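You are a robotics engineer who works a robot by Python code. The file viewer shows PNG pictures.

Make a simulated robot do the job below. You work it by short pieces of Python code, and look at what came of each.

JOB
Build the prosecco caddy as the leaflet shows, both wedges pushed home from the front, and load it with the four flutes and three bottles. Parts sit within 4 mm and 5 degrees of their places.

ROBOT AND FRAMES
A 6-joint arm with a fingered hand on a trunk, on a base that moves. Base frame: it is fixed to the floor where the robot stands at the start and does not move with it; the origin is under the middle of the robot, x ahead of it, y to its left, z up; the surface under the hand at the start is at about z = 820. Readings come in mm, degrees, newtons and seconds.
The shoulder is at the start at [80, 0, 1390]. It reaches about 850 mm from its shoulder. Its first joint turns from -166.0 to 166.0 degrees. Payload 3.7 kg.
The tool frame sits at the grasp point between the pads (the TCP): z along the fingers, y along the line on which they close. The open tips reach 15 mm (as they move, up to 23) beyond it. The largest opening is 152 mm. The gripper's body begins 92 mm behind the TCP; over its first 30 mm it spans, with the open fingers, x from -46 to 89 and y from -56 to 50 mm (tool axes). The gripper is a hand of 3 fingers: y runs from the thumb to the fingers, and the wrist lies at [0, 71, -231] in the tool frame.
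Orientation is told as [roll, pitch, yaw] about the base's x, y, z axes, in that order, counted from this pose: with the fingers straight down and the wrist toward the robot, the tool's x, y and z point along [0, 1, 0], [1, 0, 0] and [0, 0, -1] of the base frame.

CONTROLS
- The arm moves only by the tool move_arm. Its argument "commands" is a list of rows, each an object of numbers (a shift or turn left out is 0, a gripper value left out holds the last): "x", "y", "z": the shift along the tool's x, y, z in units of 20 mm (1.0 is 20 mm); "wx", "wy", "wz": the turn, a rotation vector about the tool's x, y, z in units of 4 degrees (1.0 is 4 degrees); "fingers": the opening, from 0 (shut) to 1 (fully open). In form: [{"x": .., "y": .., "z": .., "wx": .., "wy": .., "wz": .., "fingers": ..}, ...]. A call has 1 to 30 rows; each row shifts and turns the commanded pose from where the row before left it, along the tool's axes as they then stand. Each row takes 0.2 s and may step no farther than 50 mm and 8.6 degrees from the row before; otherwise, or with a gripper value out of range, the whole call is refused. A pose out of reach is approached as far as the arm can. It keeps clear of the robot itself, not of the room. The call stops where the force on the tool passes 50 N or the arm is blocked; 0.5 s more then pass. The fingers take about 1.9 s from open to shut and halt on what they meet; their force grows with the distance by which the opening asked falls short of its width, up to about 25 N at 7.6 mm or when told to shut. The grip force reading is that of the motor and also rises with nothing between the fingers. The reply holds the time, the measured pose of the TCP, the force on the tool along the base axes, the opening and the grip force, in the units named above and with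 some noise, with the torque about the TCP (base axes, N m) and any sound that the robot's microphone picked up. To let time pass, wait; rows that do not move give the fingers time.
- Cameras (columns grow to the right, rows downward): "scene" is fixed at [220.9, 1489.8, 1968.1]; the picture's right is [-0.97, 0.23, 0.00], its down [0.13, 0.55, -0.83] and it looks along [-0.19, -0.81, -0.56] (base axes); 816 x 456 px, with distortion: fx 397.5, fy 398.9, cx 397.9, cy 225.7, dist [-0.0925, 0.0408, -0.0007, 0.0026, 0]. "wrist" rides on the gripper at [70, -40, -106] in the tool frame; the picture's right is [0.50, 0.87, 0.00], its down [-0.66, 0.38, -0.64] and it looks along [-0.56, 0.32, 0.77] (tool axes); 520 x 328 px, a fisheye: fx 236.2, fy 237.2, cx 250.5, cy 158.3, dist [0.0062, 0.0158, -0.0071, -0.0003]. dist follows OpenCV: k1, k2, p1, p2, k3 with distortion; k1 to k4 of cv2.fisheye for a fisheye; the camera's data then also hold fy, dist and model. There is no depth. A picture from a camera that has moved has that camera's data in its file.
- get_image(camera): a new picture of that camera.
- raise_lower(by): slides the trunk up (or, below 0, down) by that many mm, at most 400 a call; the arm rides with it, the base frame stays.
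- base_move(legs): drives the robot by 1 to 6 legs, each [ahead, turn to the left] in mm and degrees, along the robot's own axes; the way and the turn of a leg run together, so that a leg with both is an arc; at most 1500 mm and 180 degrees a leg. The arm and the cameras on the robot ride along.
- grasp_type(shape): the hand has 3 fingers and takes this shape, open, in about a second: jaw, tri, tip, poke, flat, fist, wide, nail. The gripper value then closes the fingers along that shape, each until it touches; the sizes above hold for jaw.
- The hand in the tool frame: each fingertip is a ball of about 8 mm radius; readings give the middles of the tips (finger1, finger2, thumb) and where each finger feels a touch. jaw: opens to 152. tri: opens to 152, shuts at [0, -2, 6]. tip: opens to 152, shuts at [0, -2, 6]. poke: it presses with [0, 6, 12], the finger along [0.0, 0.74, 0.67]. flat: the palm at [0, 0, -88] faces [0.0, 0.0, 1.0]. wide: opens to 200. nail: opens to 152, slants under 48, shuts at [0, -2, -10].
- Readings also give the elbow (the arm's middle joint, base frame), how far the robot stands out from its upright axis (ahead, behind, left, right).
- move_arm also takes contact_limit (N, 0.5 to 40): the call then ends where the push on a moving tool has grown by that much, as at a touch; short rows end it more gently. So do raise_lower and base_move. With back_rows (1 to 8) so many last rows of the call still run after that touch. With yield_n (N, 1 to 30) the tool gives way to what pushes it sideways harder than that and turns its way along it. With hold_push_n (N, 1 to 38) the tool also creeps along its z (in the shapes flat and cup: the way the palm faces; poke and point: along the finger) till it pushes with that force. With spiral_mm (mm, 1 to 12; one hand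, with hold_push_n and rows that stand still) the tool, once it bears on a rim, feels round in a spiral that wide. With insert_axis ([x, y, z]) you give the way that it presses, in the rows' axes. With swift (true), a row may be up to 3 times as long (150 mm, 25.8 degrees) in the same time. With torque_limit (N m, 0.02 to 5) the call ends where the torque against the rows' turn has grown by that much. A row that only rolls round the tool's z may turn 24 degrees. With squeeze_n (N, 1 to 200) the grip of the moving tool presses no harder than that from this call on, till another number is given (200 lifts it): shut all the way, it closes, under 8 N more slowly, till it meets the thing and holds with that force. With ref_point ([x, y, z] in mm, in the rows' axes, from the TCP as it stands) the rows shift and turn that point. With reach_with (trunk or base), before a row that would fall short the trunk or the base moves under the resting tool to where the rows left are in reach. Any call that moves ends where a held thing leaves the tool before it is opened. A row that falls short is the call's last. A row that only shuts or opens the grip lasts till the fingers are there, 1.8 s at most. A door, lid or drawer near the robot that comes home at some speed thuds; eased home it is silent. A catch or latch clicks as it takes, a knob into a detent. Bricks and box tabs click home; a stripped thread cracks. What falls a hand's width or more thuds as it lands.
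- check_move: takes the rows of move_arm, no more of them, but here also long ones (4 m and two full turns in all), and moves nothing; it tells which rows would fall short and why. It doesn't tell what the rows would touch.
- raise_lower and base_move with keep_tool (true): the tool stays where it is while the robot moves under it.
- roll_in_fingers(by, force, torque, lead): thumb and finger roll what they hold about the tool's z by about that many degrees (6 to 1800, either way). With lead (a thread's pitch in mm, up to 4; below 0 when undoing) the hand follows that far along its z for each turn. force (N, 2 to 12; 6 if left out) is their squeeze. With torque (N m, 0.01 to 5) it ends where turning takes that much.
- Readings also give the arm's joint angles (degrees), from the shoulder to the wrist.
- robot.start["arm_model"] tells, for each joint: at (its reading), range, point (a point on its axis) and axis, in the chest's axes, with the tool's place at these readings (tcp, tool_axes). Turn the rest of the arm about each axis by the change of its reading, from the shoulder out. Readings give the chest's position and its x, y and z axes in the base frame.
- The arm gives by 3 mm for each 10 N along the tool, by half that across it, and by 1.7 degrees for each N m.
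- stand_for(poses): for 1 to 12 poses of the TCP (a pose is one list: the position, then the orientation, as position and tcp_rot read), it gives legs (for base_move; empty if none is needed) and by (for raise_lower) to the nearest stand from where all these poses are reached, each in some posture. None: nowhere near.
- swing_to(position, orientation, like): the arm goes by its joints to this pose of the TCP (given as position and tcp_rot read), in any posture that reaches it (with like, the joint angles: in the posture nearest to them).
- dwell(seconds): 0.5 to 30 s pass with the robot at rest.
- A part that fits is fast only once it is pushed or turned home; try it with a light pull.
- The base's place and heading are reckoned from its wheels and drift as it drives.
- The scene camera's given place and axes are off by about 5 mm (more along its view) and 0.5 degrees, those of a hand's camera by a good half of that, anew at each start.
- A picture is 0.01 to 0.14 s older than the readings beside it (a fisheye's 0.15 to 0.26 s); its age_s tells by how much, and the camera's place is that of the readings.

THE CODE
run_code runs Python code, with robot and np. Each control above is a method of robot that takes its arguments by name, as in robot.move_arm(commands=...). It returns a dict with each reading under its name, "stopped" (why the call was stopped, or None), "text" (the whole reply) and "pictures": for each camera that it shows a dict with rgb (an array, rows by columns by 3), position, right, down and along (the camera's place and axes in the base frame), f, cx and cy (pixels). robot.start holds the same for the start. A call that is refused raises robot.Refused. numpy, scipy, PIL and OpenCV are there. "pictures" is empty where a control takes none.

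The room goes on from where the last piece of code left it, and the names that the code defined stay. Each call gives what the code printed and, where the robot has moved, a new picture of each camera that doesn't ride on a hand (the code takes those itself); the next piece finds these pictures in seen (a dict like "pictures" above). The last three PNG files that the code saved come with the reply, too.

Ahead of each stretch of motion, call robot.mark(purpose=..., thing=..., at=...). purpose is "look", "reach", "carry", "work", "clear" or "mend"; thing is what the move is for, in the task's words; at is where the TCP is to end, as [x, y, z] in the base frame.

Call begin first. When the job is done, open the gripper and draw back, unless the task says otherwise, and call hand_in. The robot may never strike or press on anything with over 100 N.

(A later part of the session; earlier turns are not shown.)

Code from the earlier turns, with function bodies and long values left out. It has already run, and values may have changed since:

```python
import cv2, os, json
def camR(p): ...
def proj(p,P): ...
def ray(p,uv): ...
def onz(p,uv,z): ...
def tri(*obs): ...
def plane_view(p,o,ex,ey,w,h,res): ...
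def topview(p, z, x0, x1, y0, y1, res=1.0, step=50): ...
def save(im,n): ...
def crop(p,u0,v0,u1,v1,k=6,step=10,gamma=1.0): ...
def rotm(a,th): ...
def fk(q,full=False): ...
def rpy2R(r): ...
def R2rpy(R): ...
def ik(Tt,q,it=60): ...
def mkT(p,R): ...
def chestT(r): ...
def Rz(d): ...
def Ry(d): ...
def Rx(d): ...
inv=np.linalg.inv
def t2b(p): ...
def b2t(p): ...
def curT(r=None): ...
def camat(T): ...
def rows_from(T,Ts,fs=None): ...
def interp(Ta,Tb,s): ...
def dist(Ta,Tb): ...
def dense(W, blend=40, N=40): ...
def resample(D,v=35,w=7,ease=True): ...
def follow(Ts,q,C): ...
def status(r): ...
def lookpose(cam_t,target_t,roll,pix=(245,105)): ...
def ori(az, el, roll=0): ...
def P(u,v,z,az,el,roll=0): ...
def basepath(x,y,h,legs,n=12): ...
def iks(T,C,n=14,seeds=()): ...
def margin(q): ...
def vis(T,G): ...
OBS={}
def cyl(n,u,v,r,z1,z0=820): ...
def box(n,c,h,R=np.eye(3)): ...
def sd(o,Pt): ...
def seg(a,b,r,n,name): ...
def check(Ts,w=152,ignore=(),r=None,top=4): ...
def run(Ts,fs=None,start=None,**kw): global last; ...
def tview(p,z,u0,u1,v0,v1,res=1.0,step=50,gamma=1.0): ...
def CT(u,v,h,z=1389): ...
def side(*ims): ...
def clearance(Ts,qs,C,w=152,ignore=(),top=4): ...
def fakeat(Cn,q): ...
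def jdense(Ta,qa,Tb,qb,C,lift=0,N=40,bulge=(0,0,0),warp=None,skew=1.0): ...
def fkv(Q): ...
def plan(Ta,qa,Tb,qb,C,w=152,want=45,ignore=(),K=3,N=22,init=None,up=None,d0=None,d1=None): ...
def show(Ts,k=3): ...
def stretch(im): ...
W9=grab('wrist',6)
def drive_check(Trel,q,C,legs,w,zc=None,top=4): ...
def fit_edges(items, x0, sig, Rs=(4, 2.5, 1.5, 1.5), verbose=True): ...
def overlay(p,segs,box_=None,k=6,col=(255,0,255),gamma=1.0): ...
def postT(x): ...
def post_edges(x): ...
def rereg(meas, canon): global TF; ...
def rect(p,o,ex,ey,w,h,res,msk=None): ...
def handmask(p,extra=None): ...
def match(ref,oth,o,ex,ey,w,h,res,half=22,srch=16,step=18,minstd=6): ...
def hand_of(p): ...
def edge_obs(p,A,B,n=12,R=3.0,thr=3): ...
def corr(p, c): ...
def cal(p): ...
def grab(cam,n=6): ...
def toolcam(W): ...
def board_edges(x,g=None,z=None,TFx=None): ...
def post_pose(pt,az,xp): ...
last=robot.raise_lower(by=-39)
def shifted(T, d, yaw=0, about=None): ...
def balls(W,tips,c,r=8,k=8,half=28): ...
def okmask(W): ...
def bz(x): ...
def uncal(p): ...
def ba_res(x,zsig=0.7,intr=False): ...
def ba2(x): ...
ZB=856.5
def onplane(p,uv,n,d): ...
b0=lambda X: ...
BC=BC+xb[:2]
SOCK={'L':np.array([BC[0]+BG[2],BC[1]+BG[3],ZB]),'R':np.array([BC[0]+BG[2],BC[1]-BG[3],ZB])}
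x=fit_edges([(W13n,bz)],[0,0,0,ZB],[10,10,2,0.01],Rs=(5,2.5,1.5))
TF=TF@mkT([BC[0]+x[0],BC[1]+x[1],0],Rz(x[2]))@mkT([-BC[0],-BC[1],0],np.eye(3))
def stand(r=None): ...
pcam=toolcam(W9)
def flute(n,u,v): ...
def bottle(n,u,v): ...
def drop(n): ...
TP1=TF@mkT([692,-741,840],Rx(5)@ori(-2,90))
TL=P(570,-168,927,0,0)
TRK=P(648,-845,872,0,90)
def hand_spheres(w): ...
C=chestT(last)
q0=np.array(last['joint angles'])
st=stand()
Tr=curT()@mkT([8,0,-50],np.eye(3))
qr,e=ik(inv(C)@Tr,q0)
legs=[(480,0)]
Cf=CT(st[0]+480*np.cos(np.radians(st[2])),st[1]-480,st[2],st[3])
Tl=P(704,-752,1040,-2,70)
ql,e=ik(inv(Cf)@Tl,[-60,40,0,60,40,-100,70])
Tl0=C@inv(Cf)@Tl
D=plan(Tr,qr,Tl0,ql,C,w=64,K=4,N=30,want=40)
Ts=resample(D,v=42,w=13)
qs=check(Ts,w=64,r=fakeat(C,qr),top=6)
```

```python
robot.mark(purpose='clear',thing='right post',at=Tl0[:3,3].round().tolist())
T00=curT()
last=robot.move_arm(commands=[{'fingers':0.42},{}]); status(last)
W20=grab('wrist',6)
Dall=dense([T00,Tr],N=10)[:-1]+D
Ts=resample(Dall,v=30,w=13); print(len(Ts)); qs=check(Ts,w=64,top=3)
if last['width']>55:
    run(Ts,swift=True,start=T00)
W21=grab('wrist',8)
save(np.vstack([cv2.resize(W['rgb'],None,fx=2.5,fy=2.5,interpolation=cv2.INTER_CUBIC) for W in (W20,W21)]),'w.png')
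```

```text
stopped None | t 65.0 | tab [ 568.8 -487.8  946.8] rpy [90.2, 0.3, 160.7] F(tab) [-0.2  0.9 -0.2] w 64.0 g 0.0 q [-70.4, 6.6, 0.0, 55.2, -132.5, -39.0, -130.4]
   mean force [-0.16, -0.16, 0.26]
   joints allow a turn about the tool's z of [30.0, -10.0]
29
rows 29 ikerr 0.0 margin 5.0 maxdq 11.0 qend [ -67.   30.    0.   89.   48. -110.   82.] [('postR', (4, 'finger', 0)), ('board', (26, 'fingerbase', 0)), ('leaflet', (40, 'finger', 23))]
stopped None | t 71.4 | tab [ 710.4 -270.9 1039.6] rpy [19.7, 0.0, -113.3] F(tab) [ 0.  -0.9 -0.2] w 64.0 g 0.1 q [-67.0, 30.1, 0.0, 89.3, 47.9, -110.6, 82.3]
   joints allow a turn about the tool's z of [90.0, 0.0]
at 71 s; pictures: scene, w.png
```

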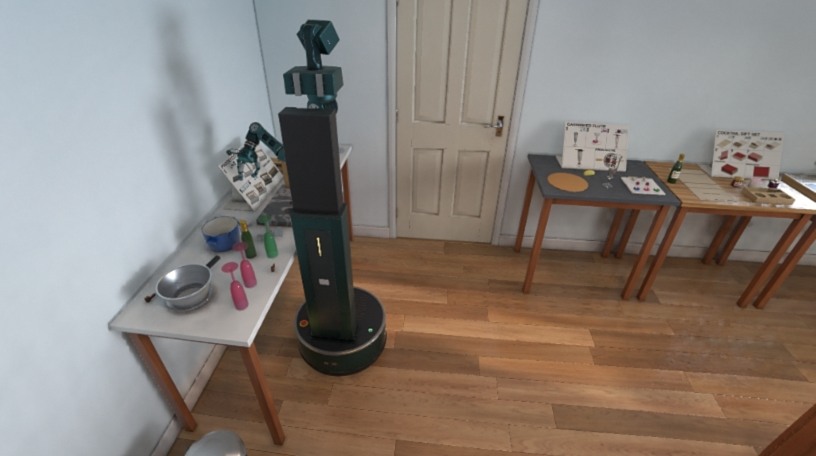

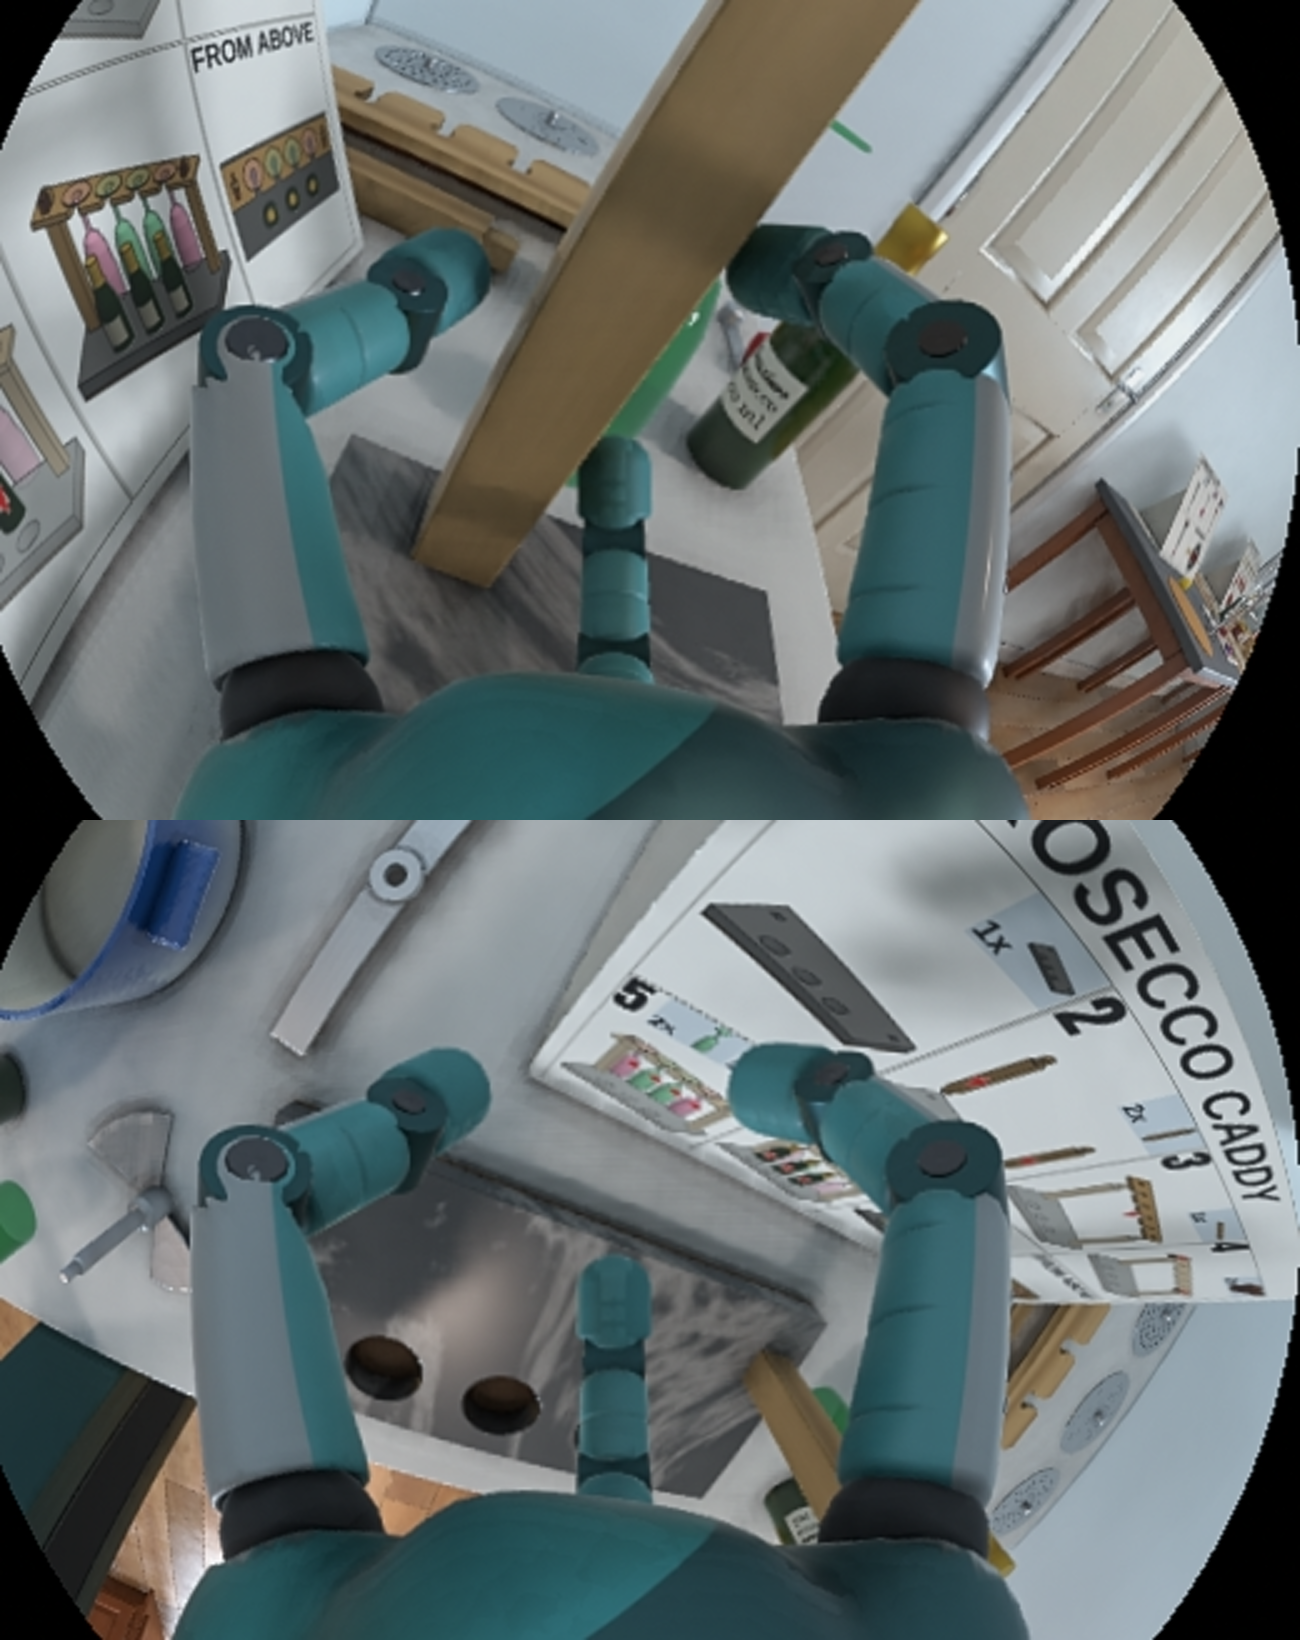

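```python
def tealmask(W,dil=7):
    rgb=W['rgb'].astype(int); teal=(rgb[...,1]-rgb[...,0]>18)&(rgb[...,2]-rgb[...,0]>14)&(rgb[...,0]<0.72*rgb[...,1])&(abs(rgb[...,1]-rgb[...,2])<20)
    m=np.zeros((328,520),np.uint8)
    for poly in ([(78,125),(122,120),(150,265),(155,290),(85,295),(76,200)],[(350,120),(403,120),(405,200),(396,295),(326,292),(336,255)],[(231,205),(261,205),(263,275),(229,275)],[(60,327),(90,285),(160,283),(200,266),(290,273),(400,290),(418,327)]): cv2.fillPoly(m,[np.array(poly)],1)
    return ~(cv2.dilate((teal|(m>0)|(rgb.sum(2)<6)).astype(np.uint8),np.ones((dil,dil),np.uint8))>0)
W21['_ok']=tealmask(W21); W20['_ok']=tealmask(W20)
x=fit_edges([(W21,bz)],[0,0,0,ZB],[10,10,2,10],Rs=(3,2,1.5))
save(overlay(W21,bz(x),(90,90,350,290),5),'a.png')
x2=fit_edges([(W20,bz)],[0,0,0,ZB],[10,10,2,10],Rs=(3,2,1.5))
save(tview(W21,821,250,700,-650,150,0.6,50),'b.png')
```

```text
fit [  4.32   2.47  -0.37 854.28] sd [0.39 0.33 0.14 0.48] rms px 0.46 n 57
fit [  2.55   2.16  -0.07 856.36] sd [0.64 0.43 0.15 0.51] rms px 0.44 n 20
at 71 s; pictures: a.png, b.png
```

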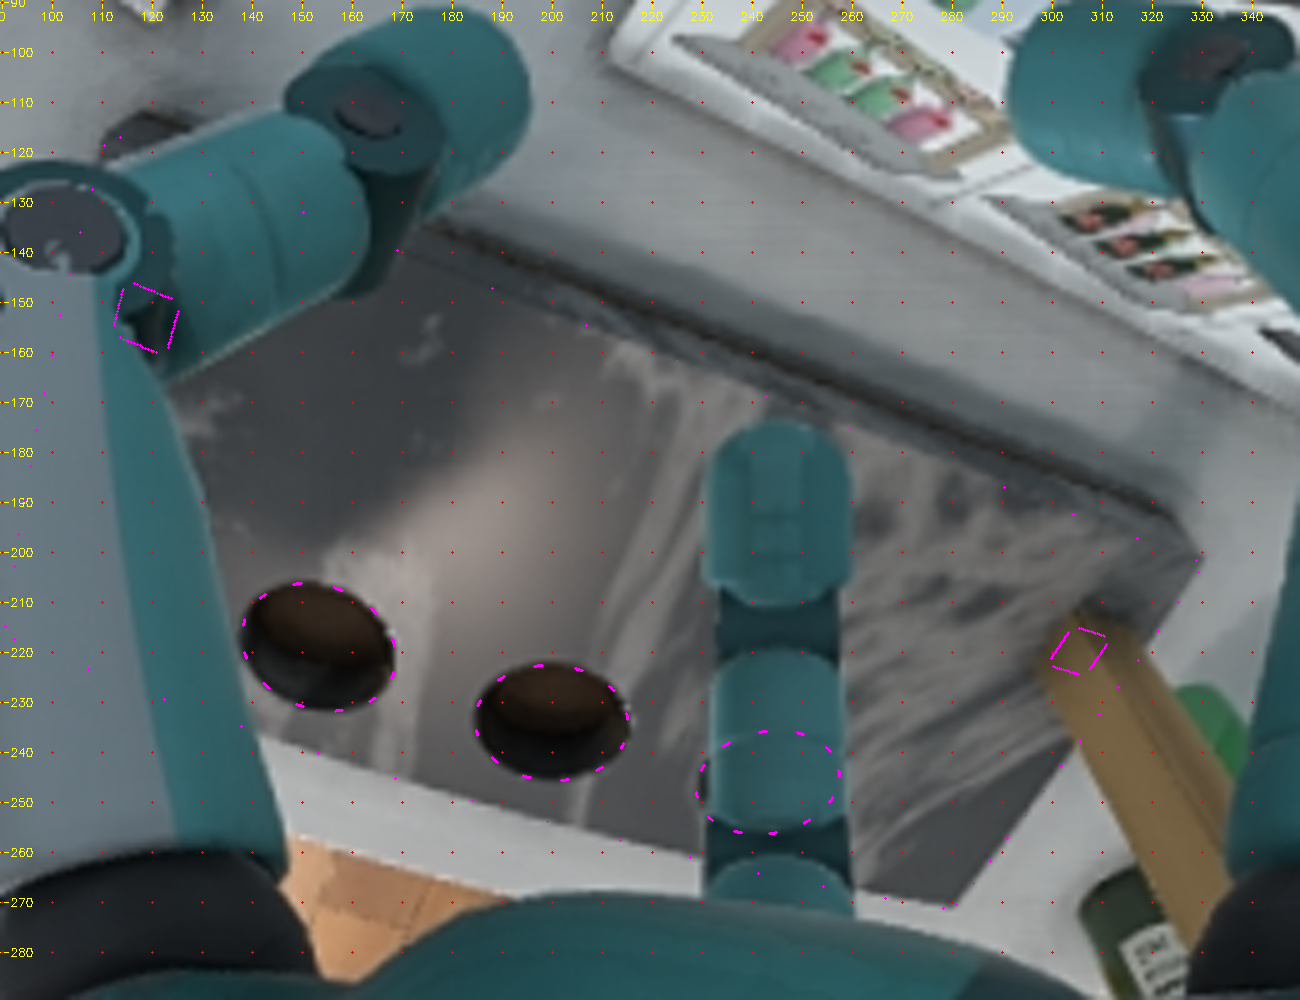

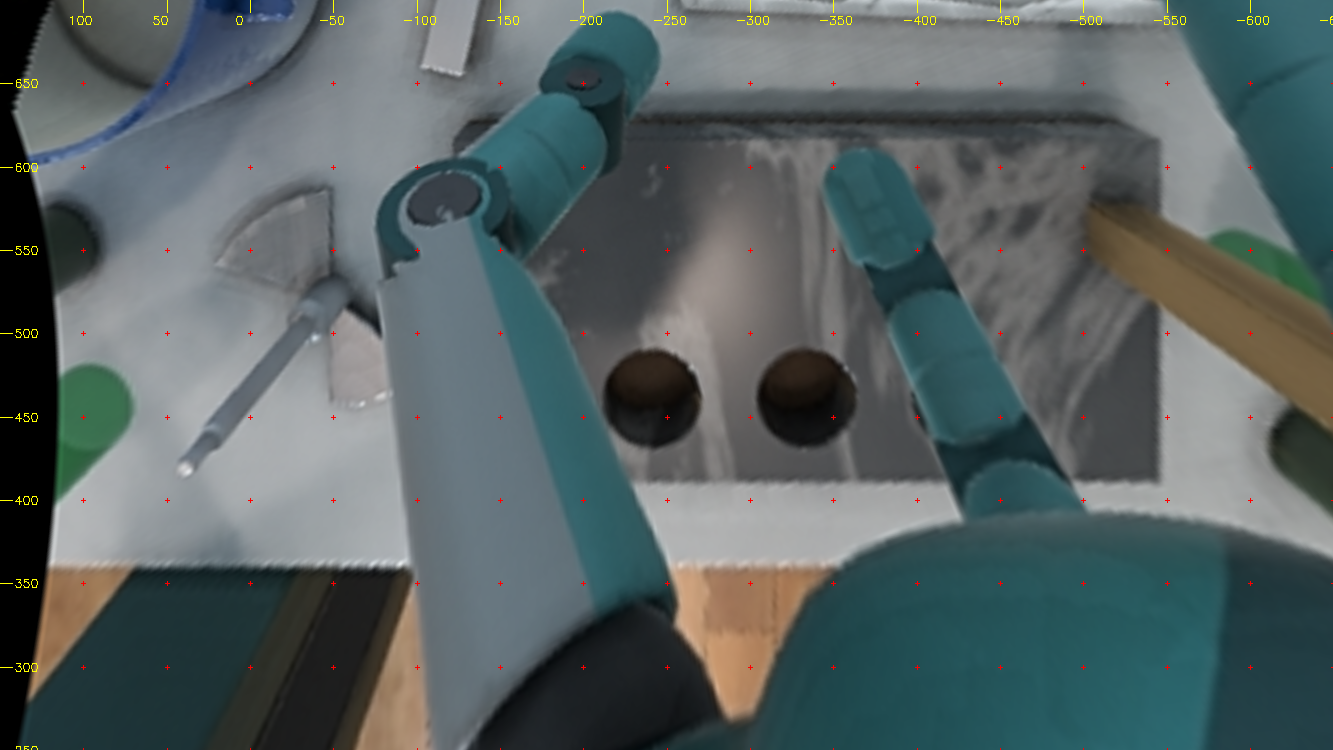

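```python
def apply_reg(x):
    global TF
    TF=TF@mkT([BC[0]+x[0],BC[1]+x[1],0],Rz(x[2]))@mkT([-BC[0],-BC[1],0],np.eye(3)); print('stand',stand())
apply_reg([3.4,2.3,-0.2])
cyl('paddle',527,-50,68,852); cyl('paddleshaft',527,-50,9,925)
C=chestT(last); drive_check(inv(C)@curT(),np.array(last['joint angles']),C,[(480,0)],64,top=5)
robot.mark(purpose='reach',thing='second post',at=TP1[:3,3].round().tolist())
last=robot.base_move(legs=[[480,0]]); status(last); print(stand())
W22=grab('wrist',12)
save(cv2.resize(W22['rgb'],None,fx=3,fy=3,interpolation=cv2.INTER_CUBIC),'w.png')
save(tview(W22,848,400,920,-950,-480,0.4,20),'a.png')
```

```text
stand [ 217.8  -82.4  -90.6 1437. ]
drive end [ 213. -562.  -91.] [('postR', (38, 'fingerbase', -91)), ('colU', (39, '', -91)), ('leaflet', (51, 'finger', -91)), ('fluteGRfoot', (66, 'fingerbase', -91)), ('column', (81, 'upper', -91))]
stopped None | t 74.7 | tab [ 697.3 -752.8 1039.9] rpy [19.9, 0.3, -112.9] F(tab) [-0.6 -0.1 -0.9] w 64.0 g 0.1 q [-66.9, 30.1, 0.0, 89.2, 48.0, -110.6, 82.2]
[ 209.5 -562.5  -90.4 1437.5]
at 75 s; pictures: scene, w.png, a.png
```

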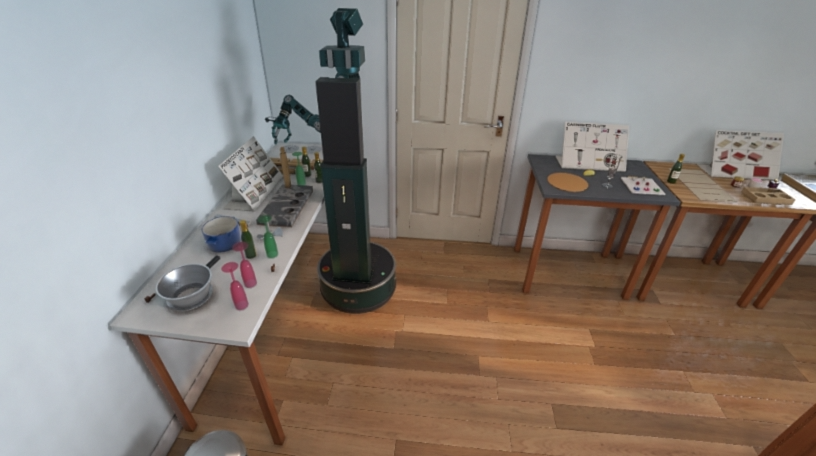

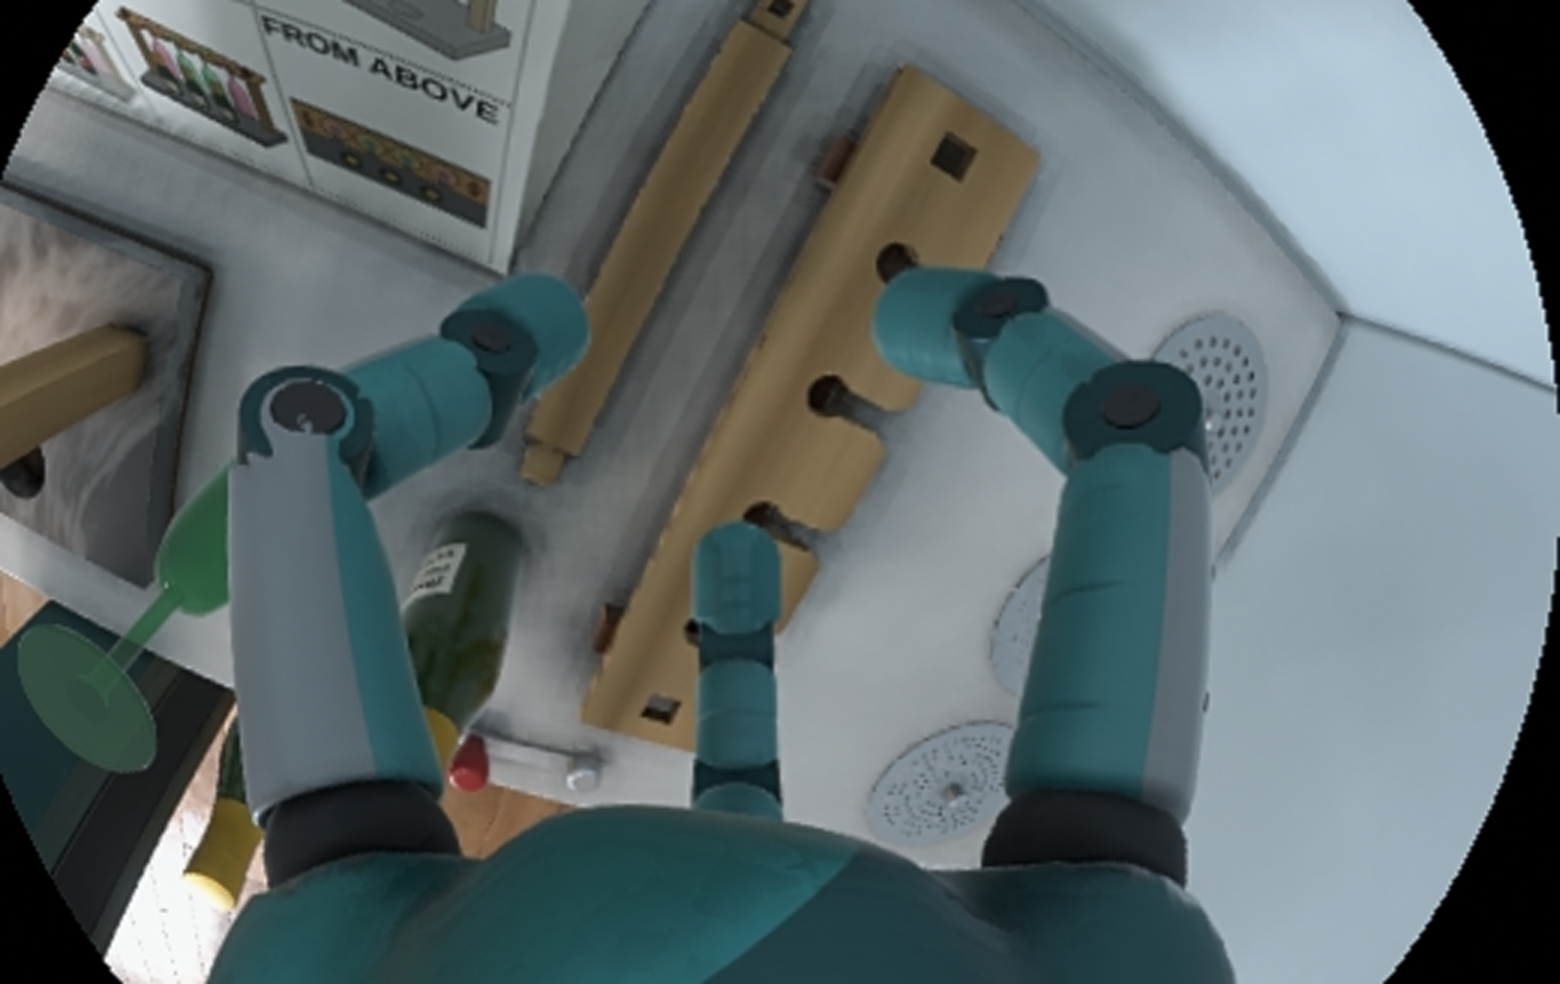

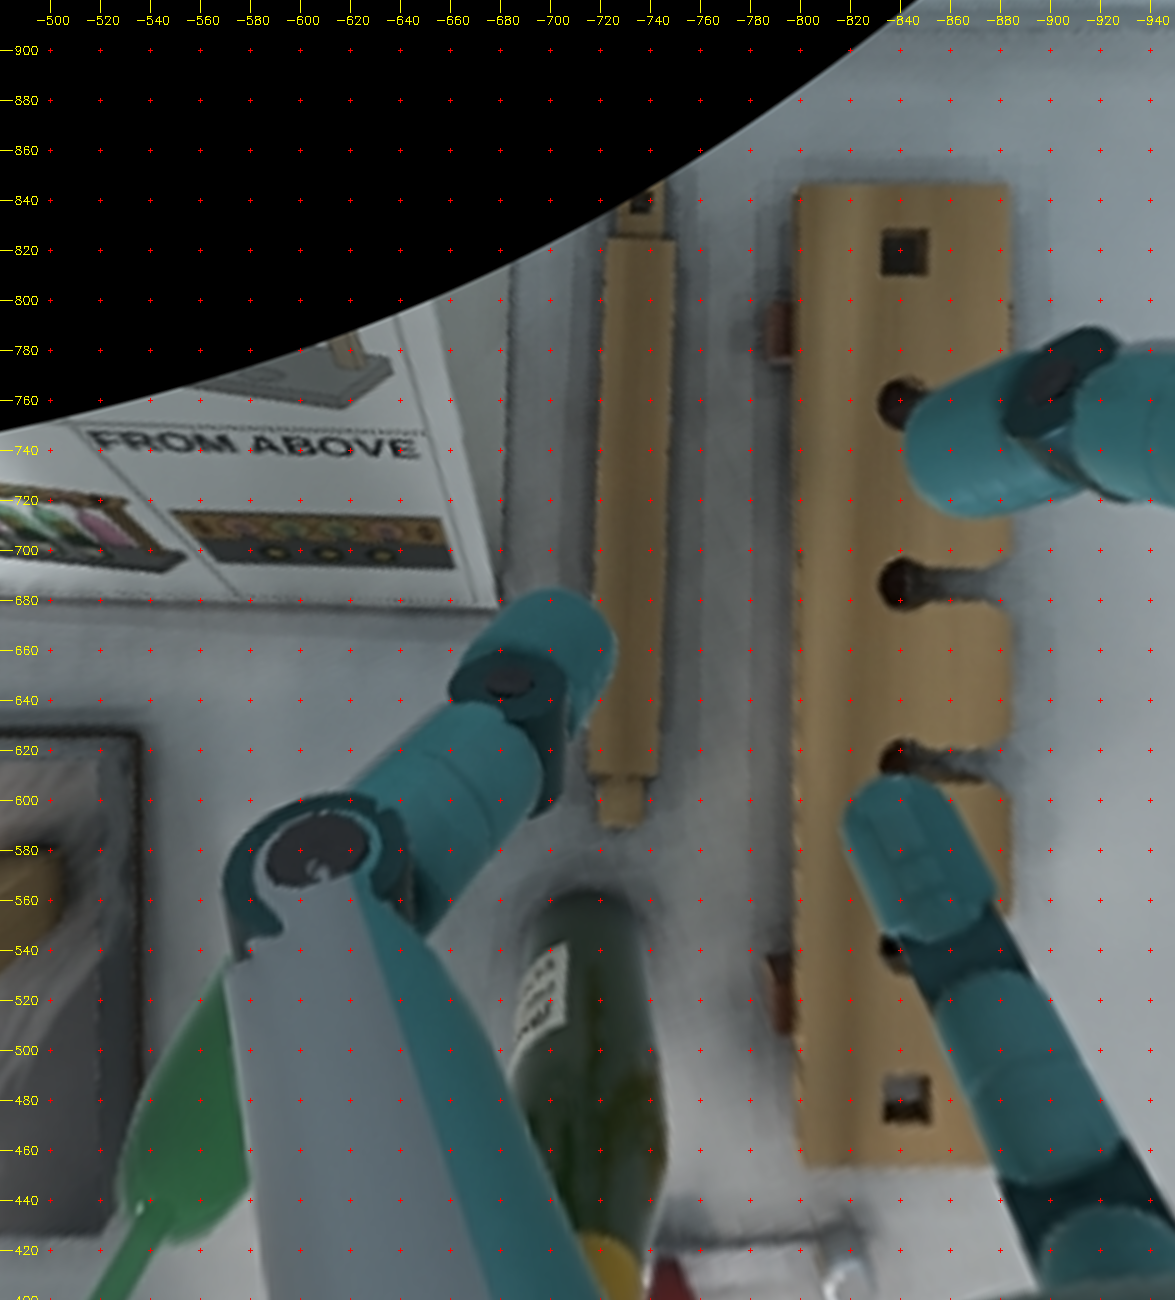

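```python
W22['_ok']=tealmask(W22)
x=fit_edges([(W22,bz)],[-10,0,0,ZB],[10,10,1,1],Rs=(4,2.5,1.5)); 
def lying_post_edges(x):
    M=TF@mkT([x[0],x[1],x[3]],Rz(x[2])); h=x[4]/2; L=x[5]; f=lambda a,b:(M@[a,b,0,1])[:3]
    return [(f(75,h),f(L-5,h),12),(f(5,-h),f(L-5,-h),18),(f(L,-h+2),f(L,h-2),5),(f(0,-h+1),f(0,h-1),5)]
xq=fit_edges([(W22,lying_post_edges)],[610,-729.5,-1.8,848,26.6,215],[3,3,2,0.01,1,3],Rs=(2,1.5))
save(overlay(W22,lying_post_edges(xq)+bz(x),(0,0,300,220),5),'a.png')
print(b2t(onz(W22,(171,91),826)))
```

```text
fit [ -5.85  -5.98   0.13 856.29] sd [0.57 0.49 0.2  0.63] rms px 0.45 n 38
fit [ 610.75 -728.7    -2.04  848.     28.02  213.64] sd [0.28 0.3  0.12 0.01 0.25 0.38] rms px 0.21 n 40
[[ 675.15371166 -680.26934487  826.        ]]
at 75 s; pictures: a.png
```

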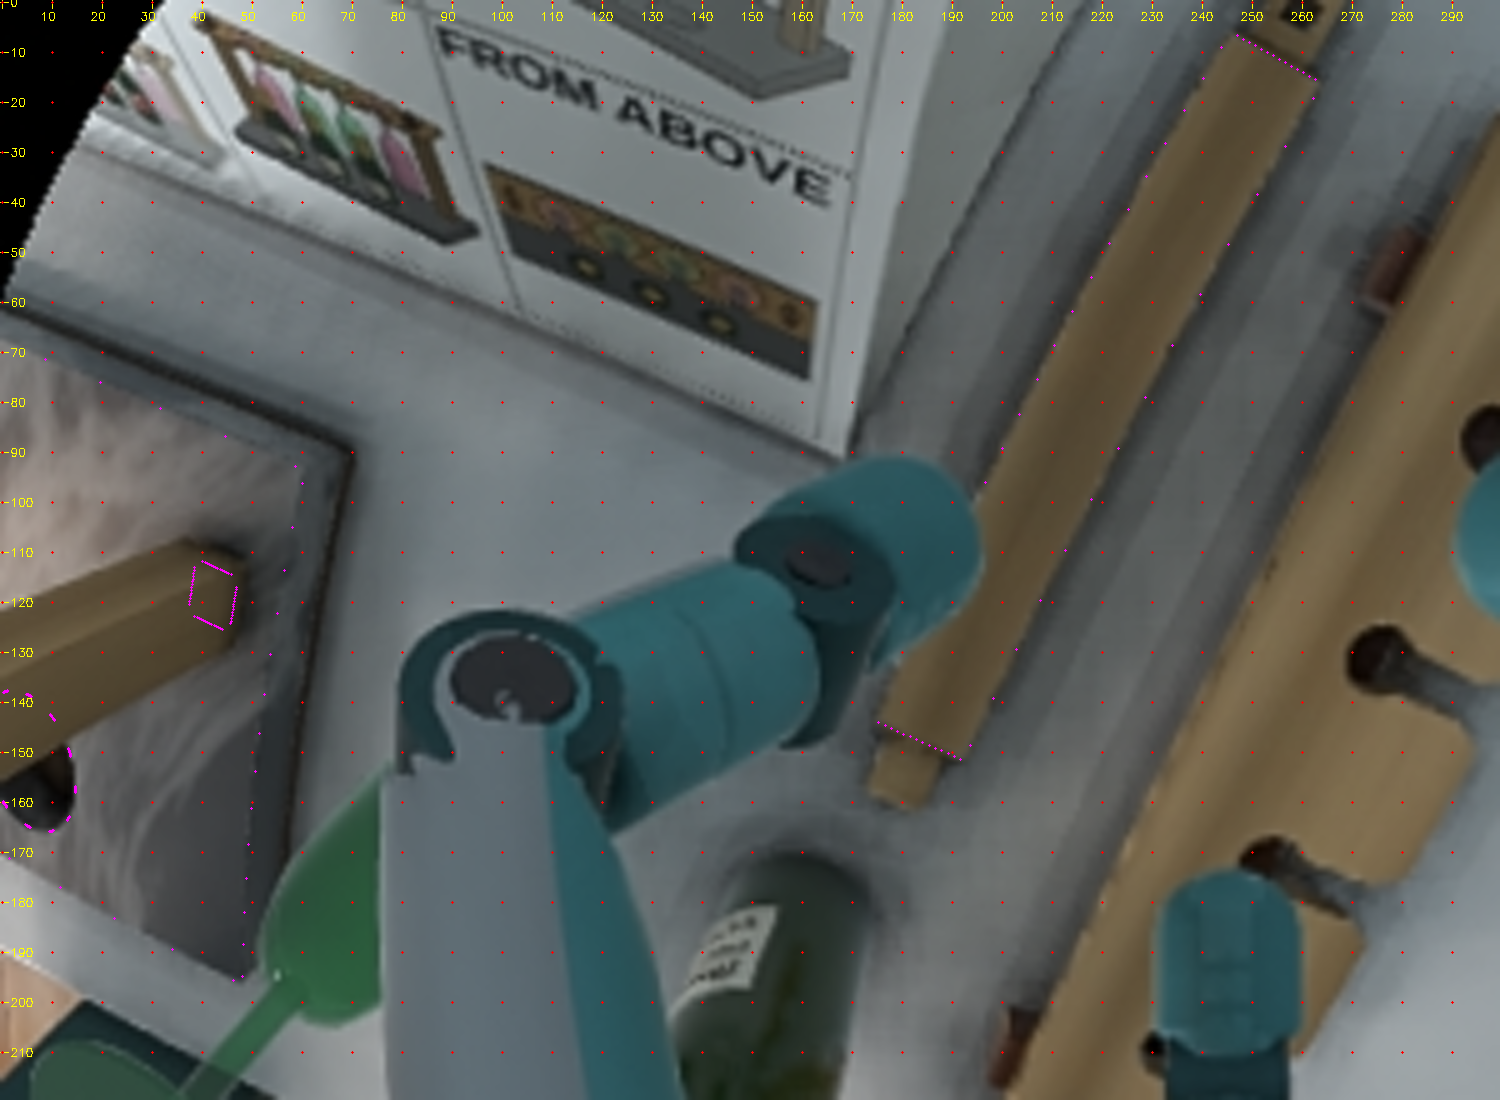

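```python
Mq=TF@mkT([xq[0],xq[1]-0.7,834.4],Rz(xq[2]))
apply_reg(x[:3])
box('leaflet',[760,-467,955],[4,208,152],Ry(29.6)); box('rack',[652,-833,838],[192,42,18])
def post1_grasp(Mq,along=70,lean=6,dz=0):
    R=Rx(lean)@ori(0,90); return Mq@mkT(np.array([along,0,dz])-R@[0,-7.8,6.3],R)
TP1=post1_grasp(Mq); print((inv(TF)@TP1).round(2))
C=chestT(last); q0=np.array(last['joint angles'])
Tpre=post1_grasp(Mq,dz=68)
Tmid=shifted(Tpre,[0,-8,50])
Ts=resample(dense([curT(),Tmid,Tpre],blend=40),v=26,w=5); qs=check(Ts,w=56,top=5); show(Ts,2)
Cn=C.copy(); Cn[2,3]-=68
print(clearance([TP1],[qs[-1]],Cn,54,top=6))
print(robot.check_move(commands=rows_from(curT(),Ts))['text'])
```

```text
stand [ 214.8 -555.8  -90.6 1437.5]
[[   1.     -0.04    0.    685.32]
 [  -0.04   -0.99    0.1  -734.66]
 [   0.     -0.1    -0.99  839.85]
 [   0.      0.      0.      1.  ]]
rows 8 ikerr 0.0 margin 4.0 maxdq 10.0 qend [-68.  42.   0.  39.  43. -98.  69.] [('leaflet', (26, 'camera', 7)), ('rack', (49, 'finger', 7)), ('table', (70, 'finger', 7)), ('bottleR2', (75, 'fingerbase', 7)), ('column', (80, 'upper', 0))]
[[701, -747, 1032], [694, -745, 1000], [687, -742, 955], [685, -736, 915]]
[('table', (2, 'finger', 0)), ('leaflet', (11, 'thumbmid', 0)), ('rack', (17, 'fingermid', 0)), ('bottleR2neck', (36, 'elbow', 0)), ('bottleR2', (76, 'fingerbase', 0)), ('column', (80, 'upper', 0))]
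every row is in reach
fingertips at the last pose, as now bent (base frame): [[395.0, -962.0, 900.0], [331.0, -934.0, 900.0], [387.0, -892.0, 906.0]]
at 75 s; pictures: scene
```

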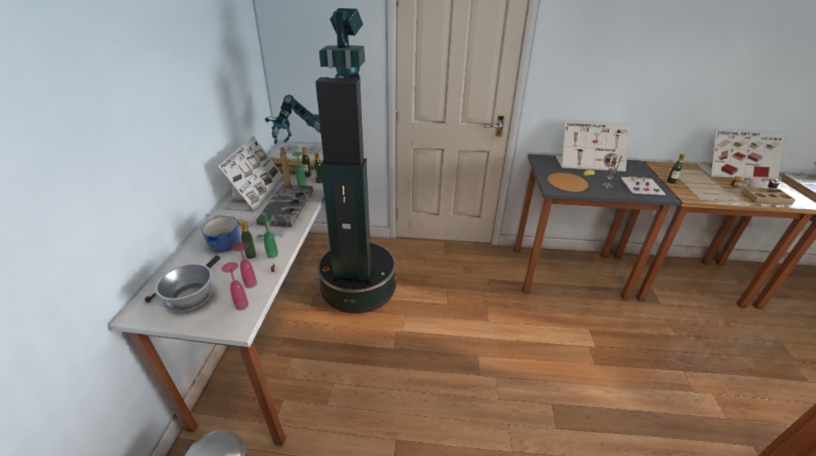

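```python
run(Ts,[0.355]*len(Ts)); print(last['fingertips'])
W23=grab('wrist',10); W23['_ok']=tealmask(W23,5)
def lying_post_edges2(x):
    M=TF@mkT([x[0],x[1],x[3]],Rz(x[2])); h=x[4]/2; f=lambda a,b,c=0:(M@[a,b,c,1])[:3]
    return [(f(5,h),f(150,h),16),(f(5,-h),f(150,-h),16),(f(0,-h+1),f(0,h-1),5)]
xq2=fit_edges([(W23,lying_post_edges2)],[616.6,-723.4,-2.1,848,26.6],[3,3,2,0.01,1],Rs=(3,2,1.5))
save(overlay(W23,lying_post_edges2(xq2),(60,0,380,240),4),'a.png')
save(tview(W23,856.5,420,880,-900,-640,0.35,20),'b.png')
```

```text
stopped None | t 76.7 | tab [ 685.2 -733.1  908.4] rpy [0.0, 6.1, -113.6] F(tab) [-0.1 -0.   0.4] w 54.8 g 0.0 q [-68.3, 41.5, 0.0, 39.9, 43.1, -97.9, 69.8]
   joints allow a turn about the tool's z of [90.0, -10.0]
[[30.0, 17.8, 6.4], [-30.7, 17.8, 5.6], [-0.5, -35.9, 6.0]]
fit [ 615.99 -721.47   -2.18  848.     28.6 ] sd [0.28 0.15 0.09 0.01 0.13] rms px 0.37 n 36
at 77 s; pictures: scene, a.png, b.png
```

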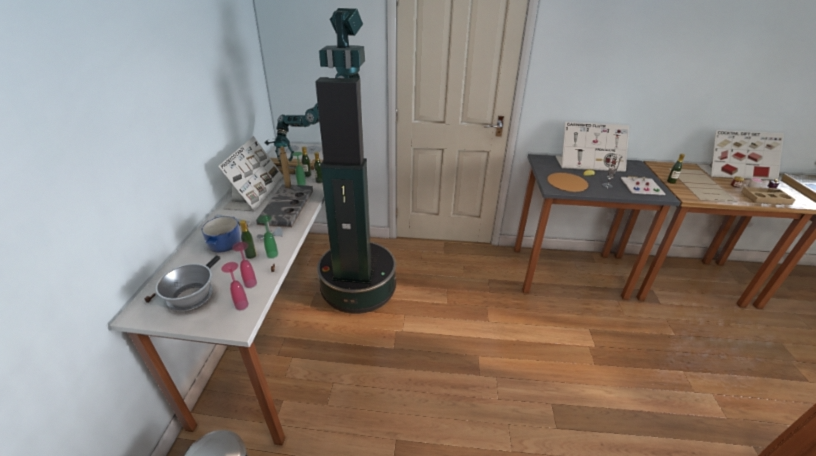

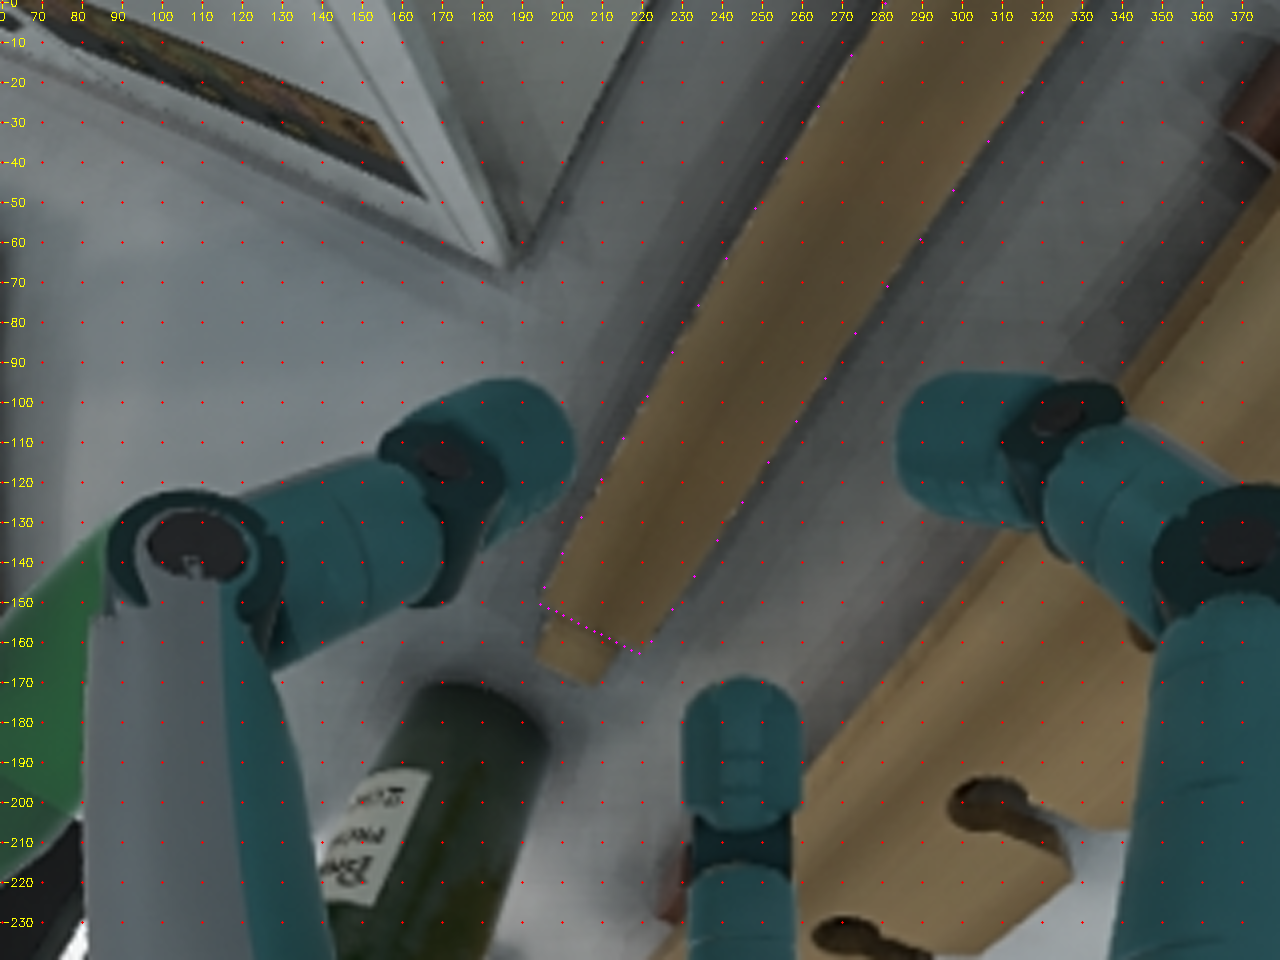

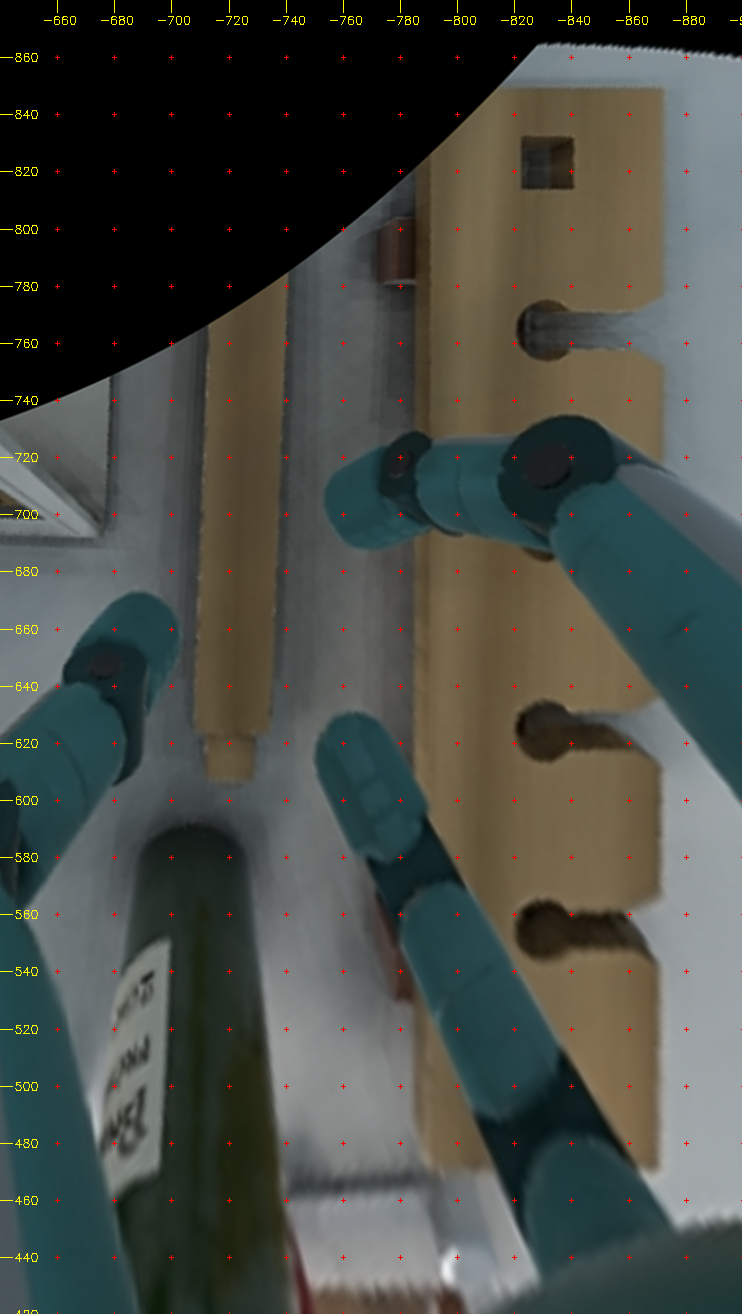

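```python
last=robot.raise_lower(by=840.5-last['position'][2],contact_limit=4); status(last)
W24=grab('wrist',6)
if not last['stopped']:
    last=robot.move_arm(commands=[{'fingers':0.29},{'fingers':0.21},{},{},{}],squeeze_n=9); status(last); print(last['fingertips'])
W25=grab('wrist',8)
save(np.vstack([cv2.resize(W['rgb'],None,fx=2.5,fy=2.5,interpolation=cv2.INTER_CUBIC) for W in (W24,W25)]),'w.png')
```

```text
stopped None | t 81.3 | tab [ 687.3 -733.5  839.9] rpy [0.0, 6.0, -113.8] F(tab) [0.1 1.1 1. ] w 54.8 g 0.2 q [-68.3, 41.9, 0.0, 38.6, 43.0, -97.3, 69.2]
stopped None | t 83.0 | tab [ 687.4 -733.6  839.7] rpy [0.1, 6.0, -113.8] F(tab) [ 1.1 -1.3 -0.4] w 38.7 g 9.3 q [-68.3, 41.9, 0.0, 38.6, 43.0, -97.2, 69.2]
   mean force [-0.02, -0.01, 0.15]
   touch [[19.6, 4.8, 6.6], [-19.9, 5.2, 5.5], [0.3, -23.3, 6.2]]
   joints allow a turn about the tool's z of [90.0, -10.0]
[[19.0, 11.1, 3.5], [-19.0, 10.9, 3.5], [0.1, -28.9, 6.1]]
at 83 s; pictures: scene, w.png
```

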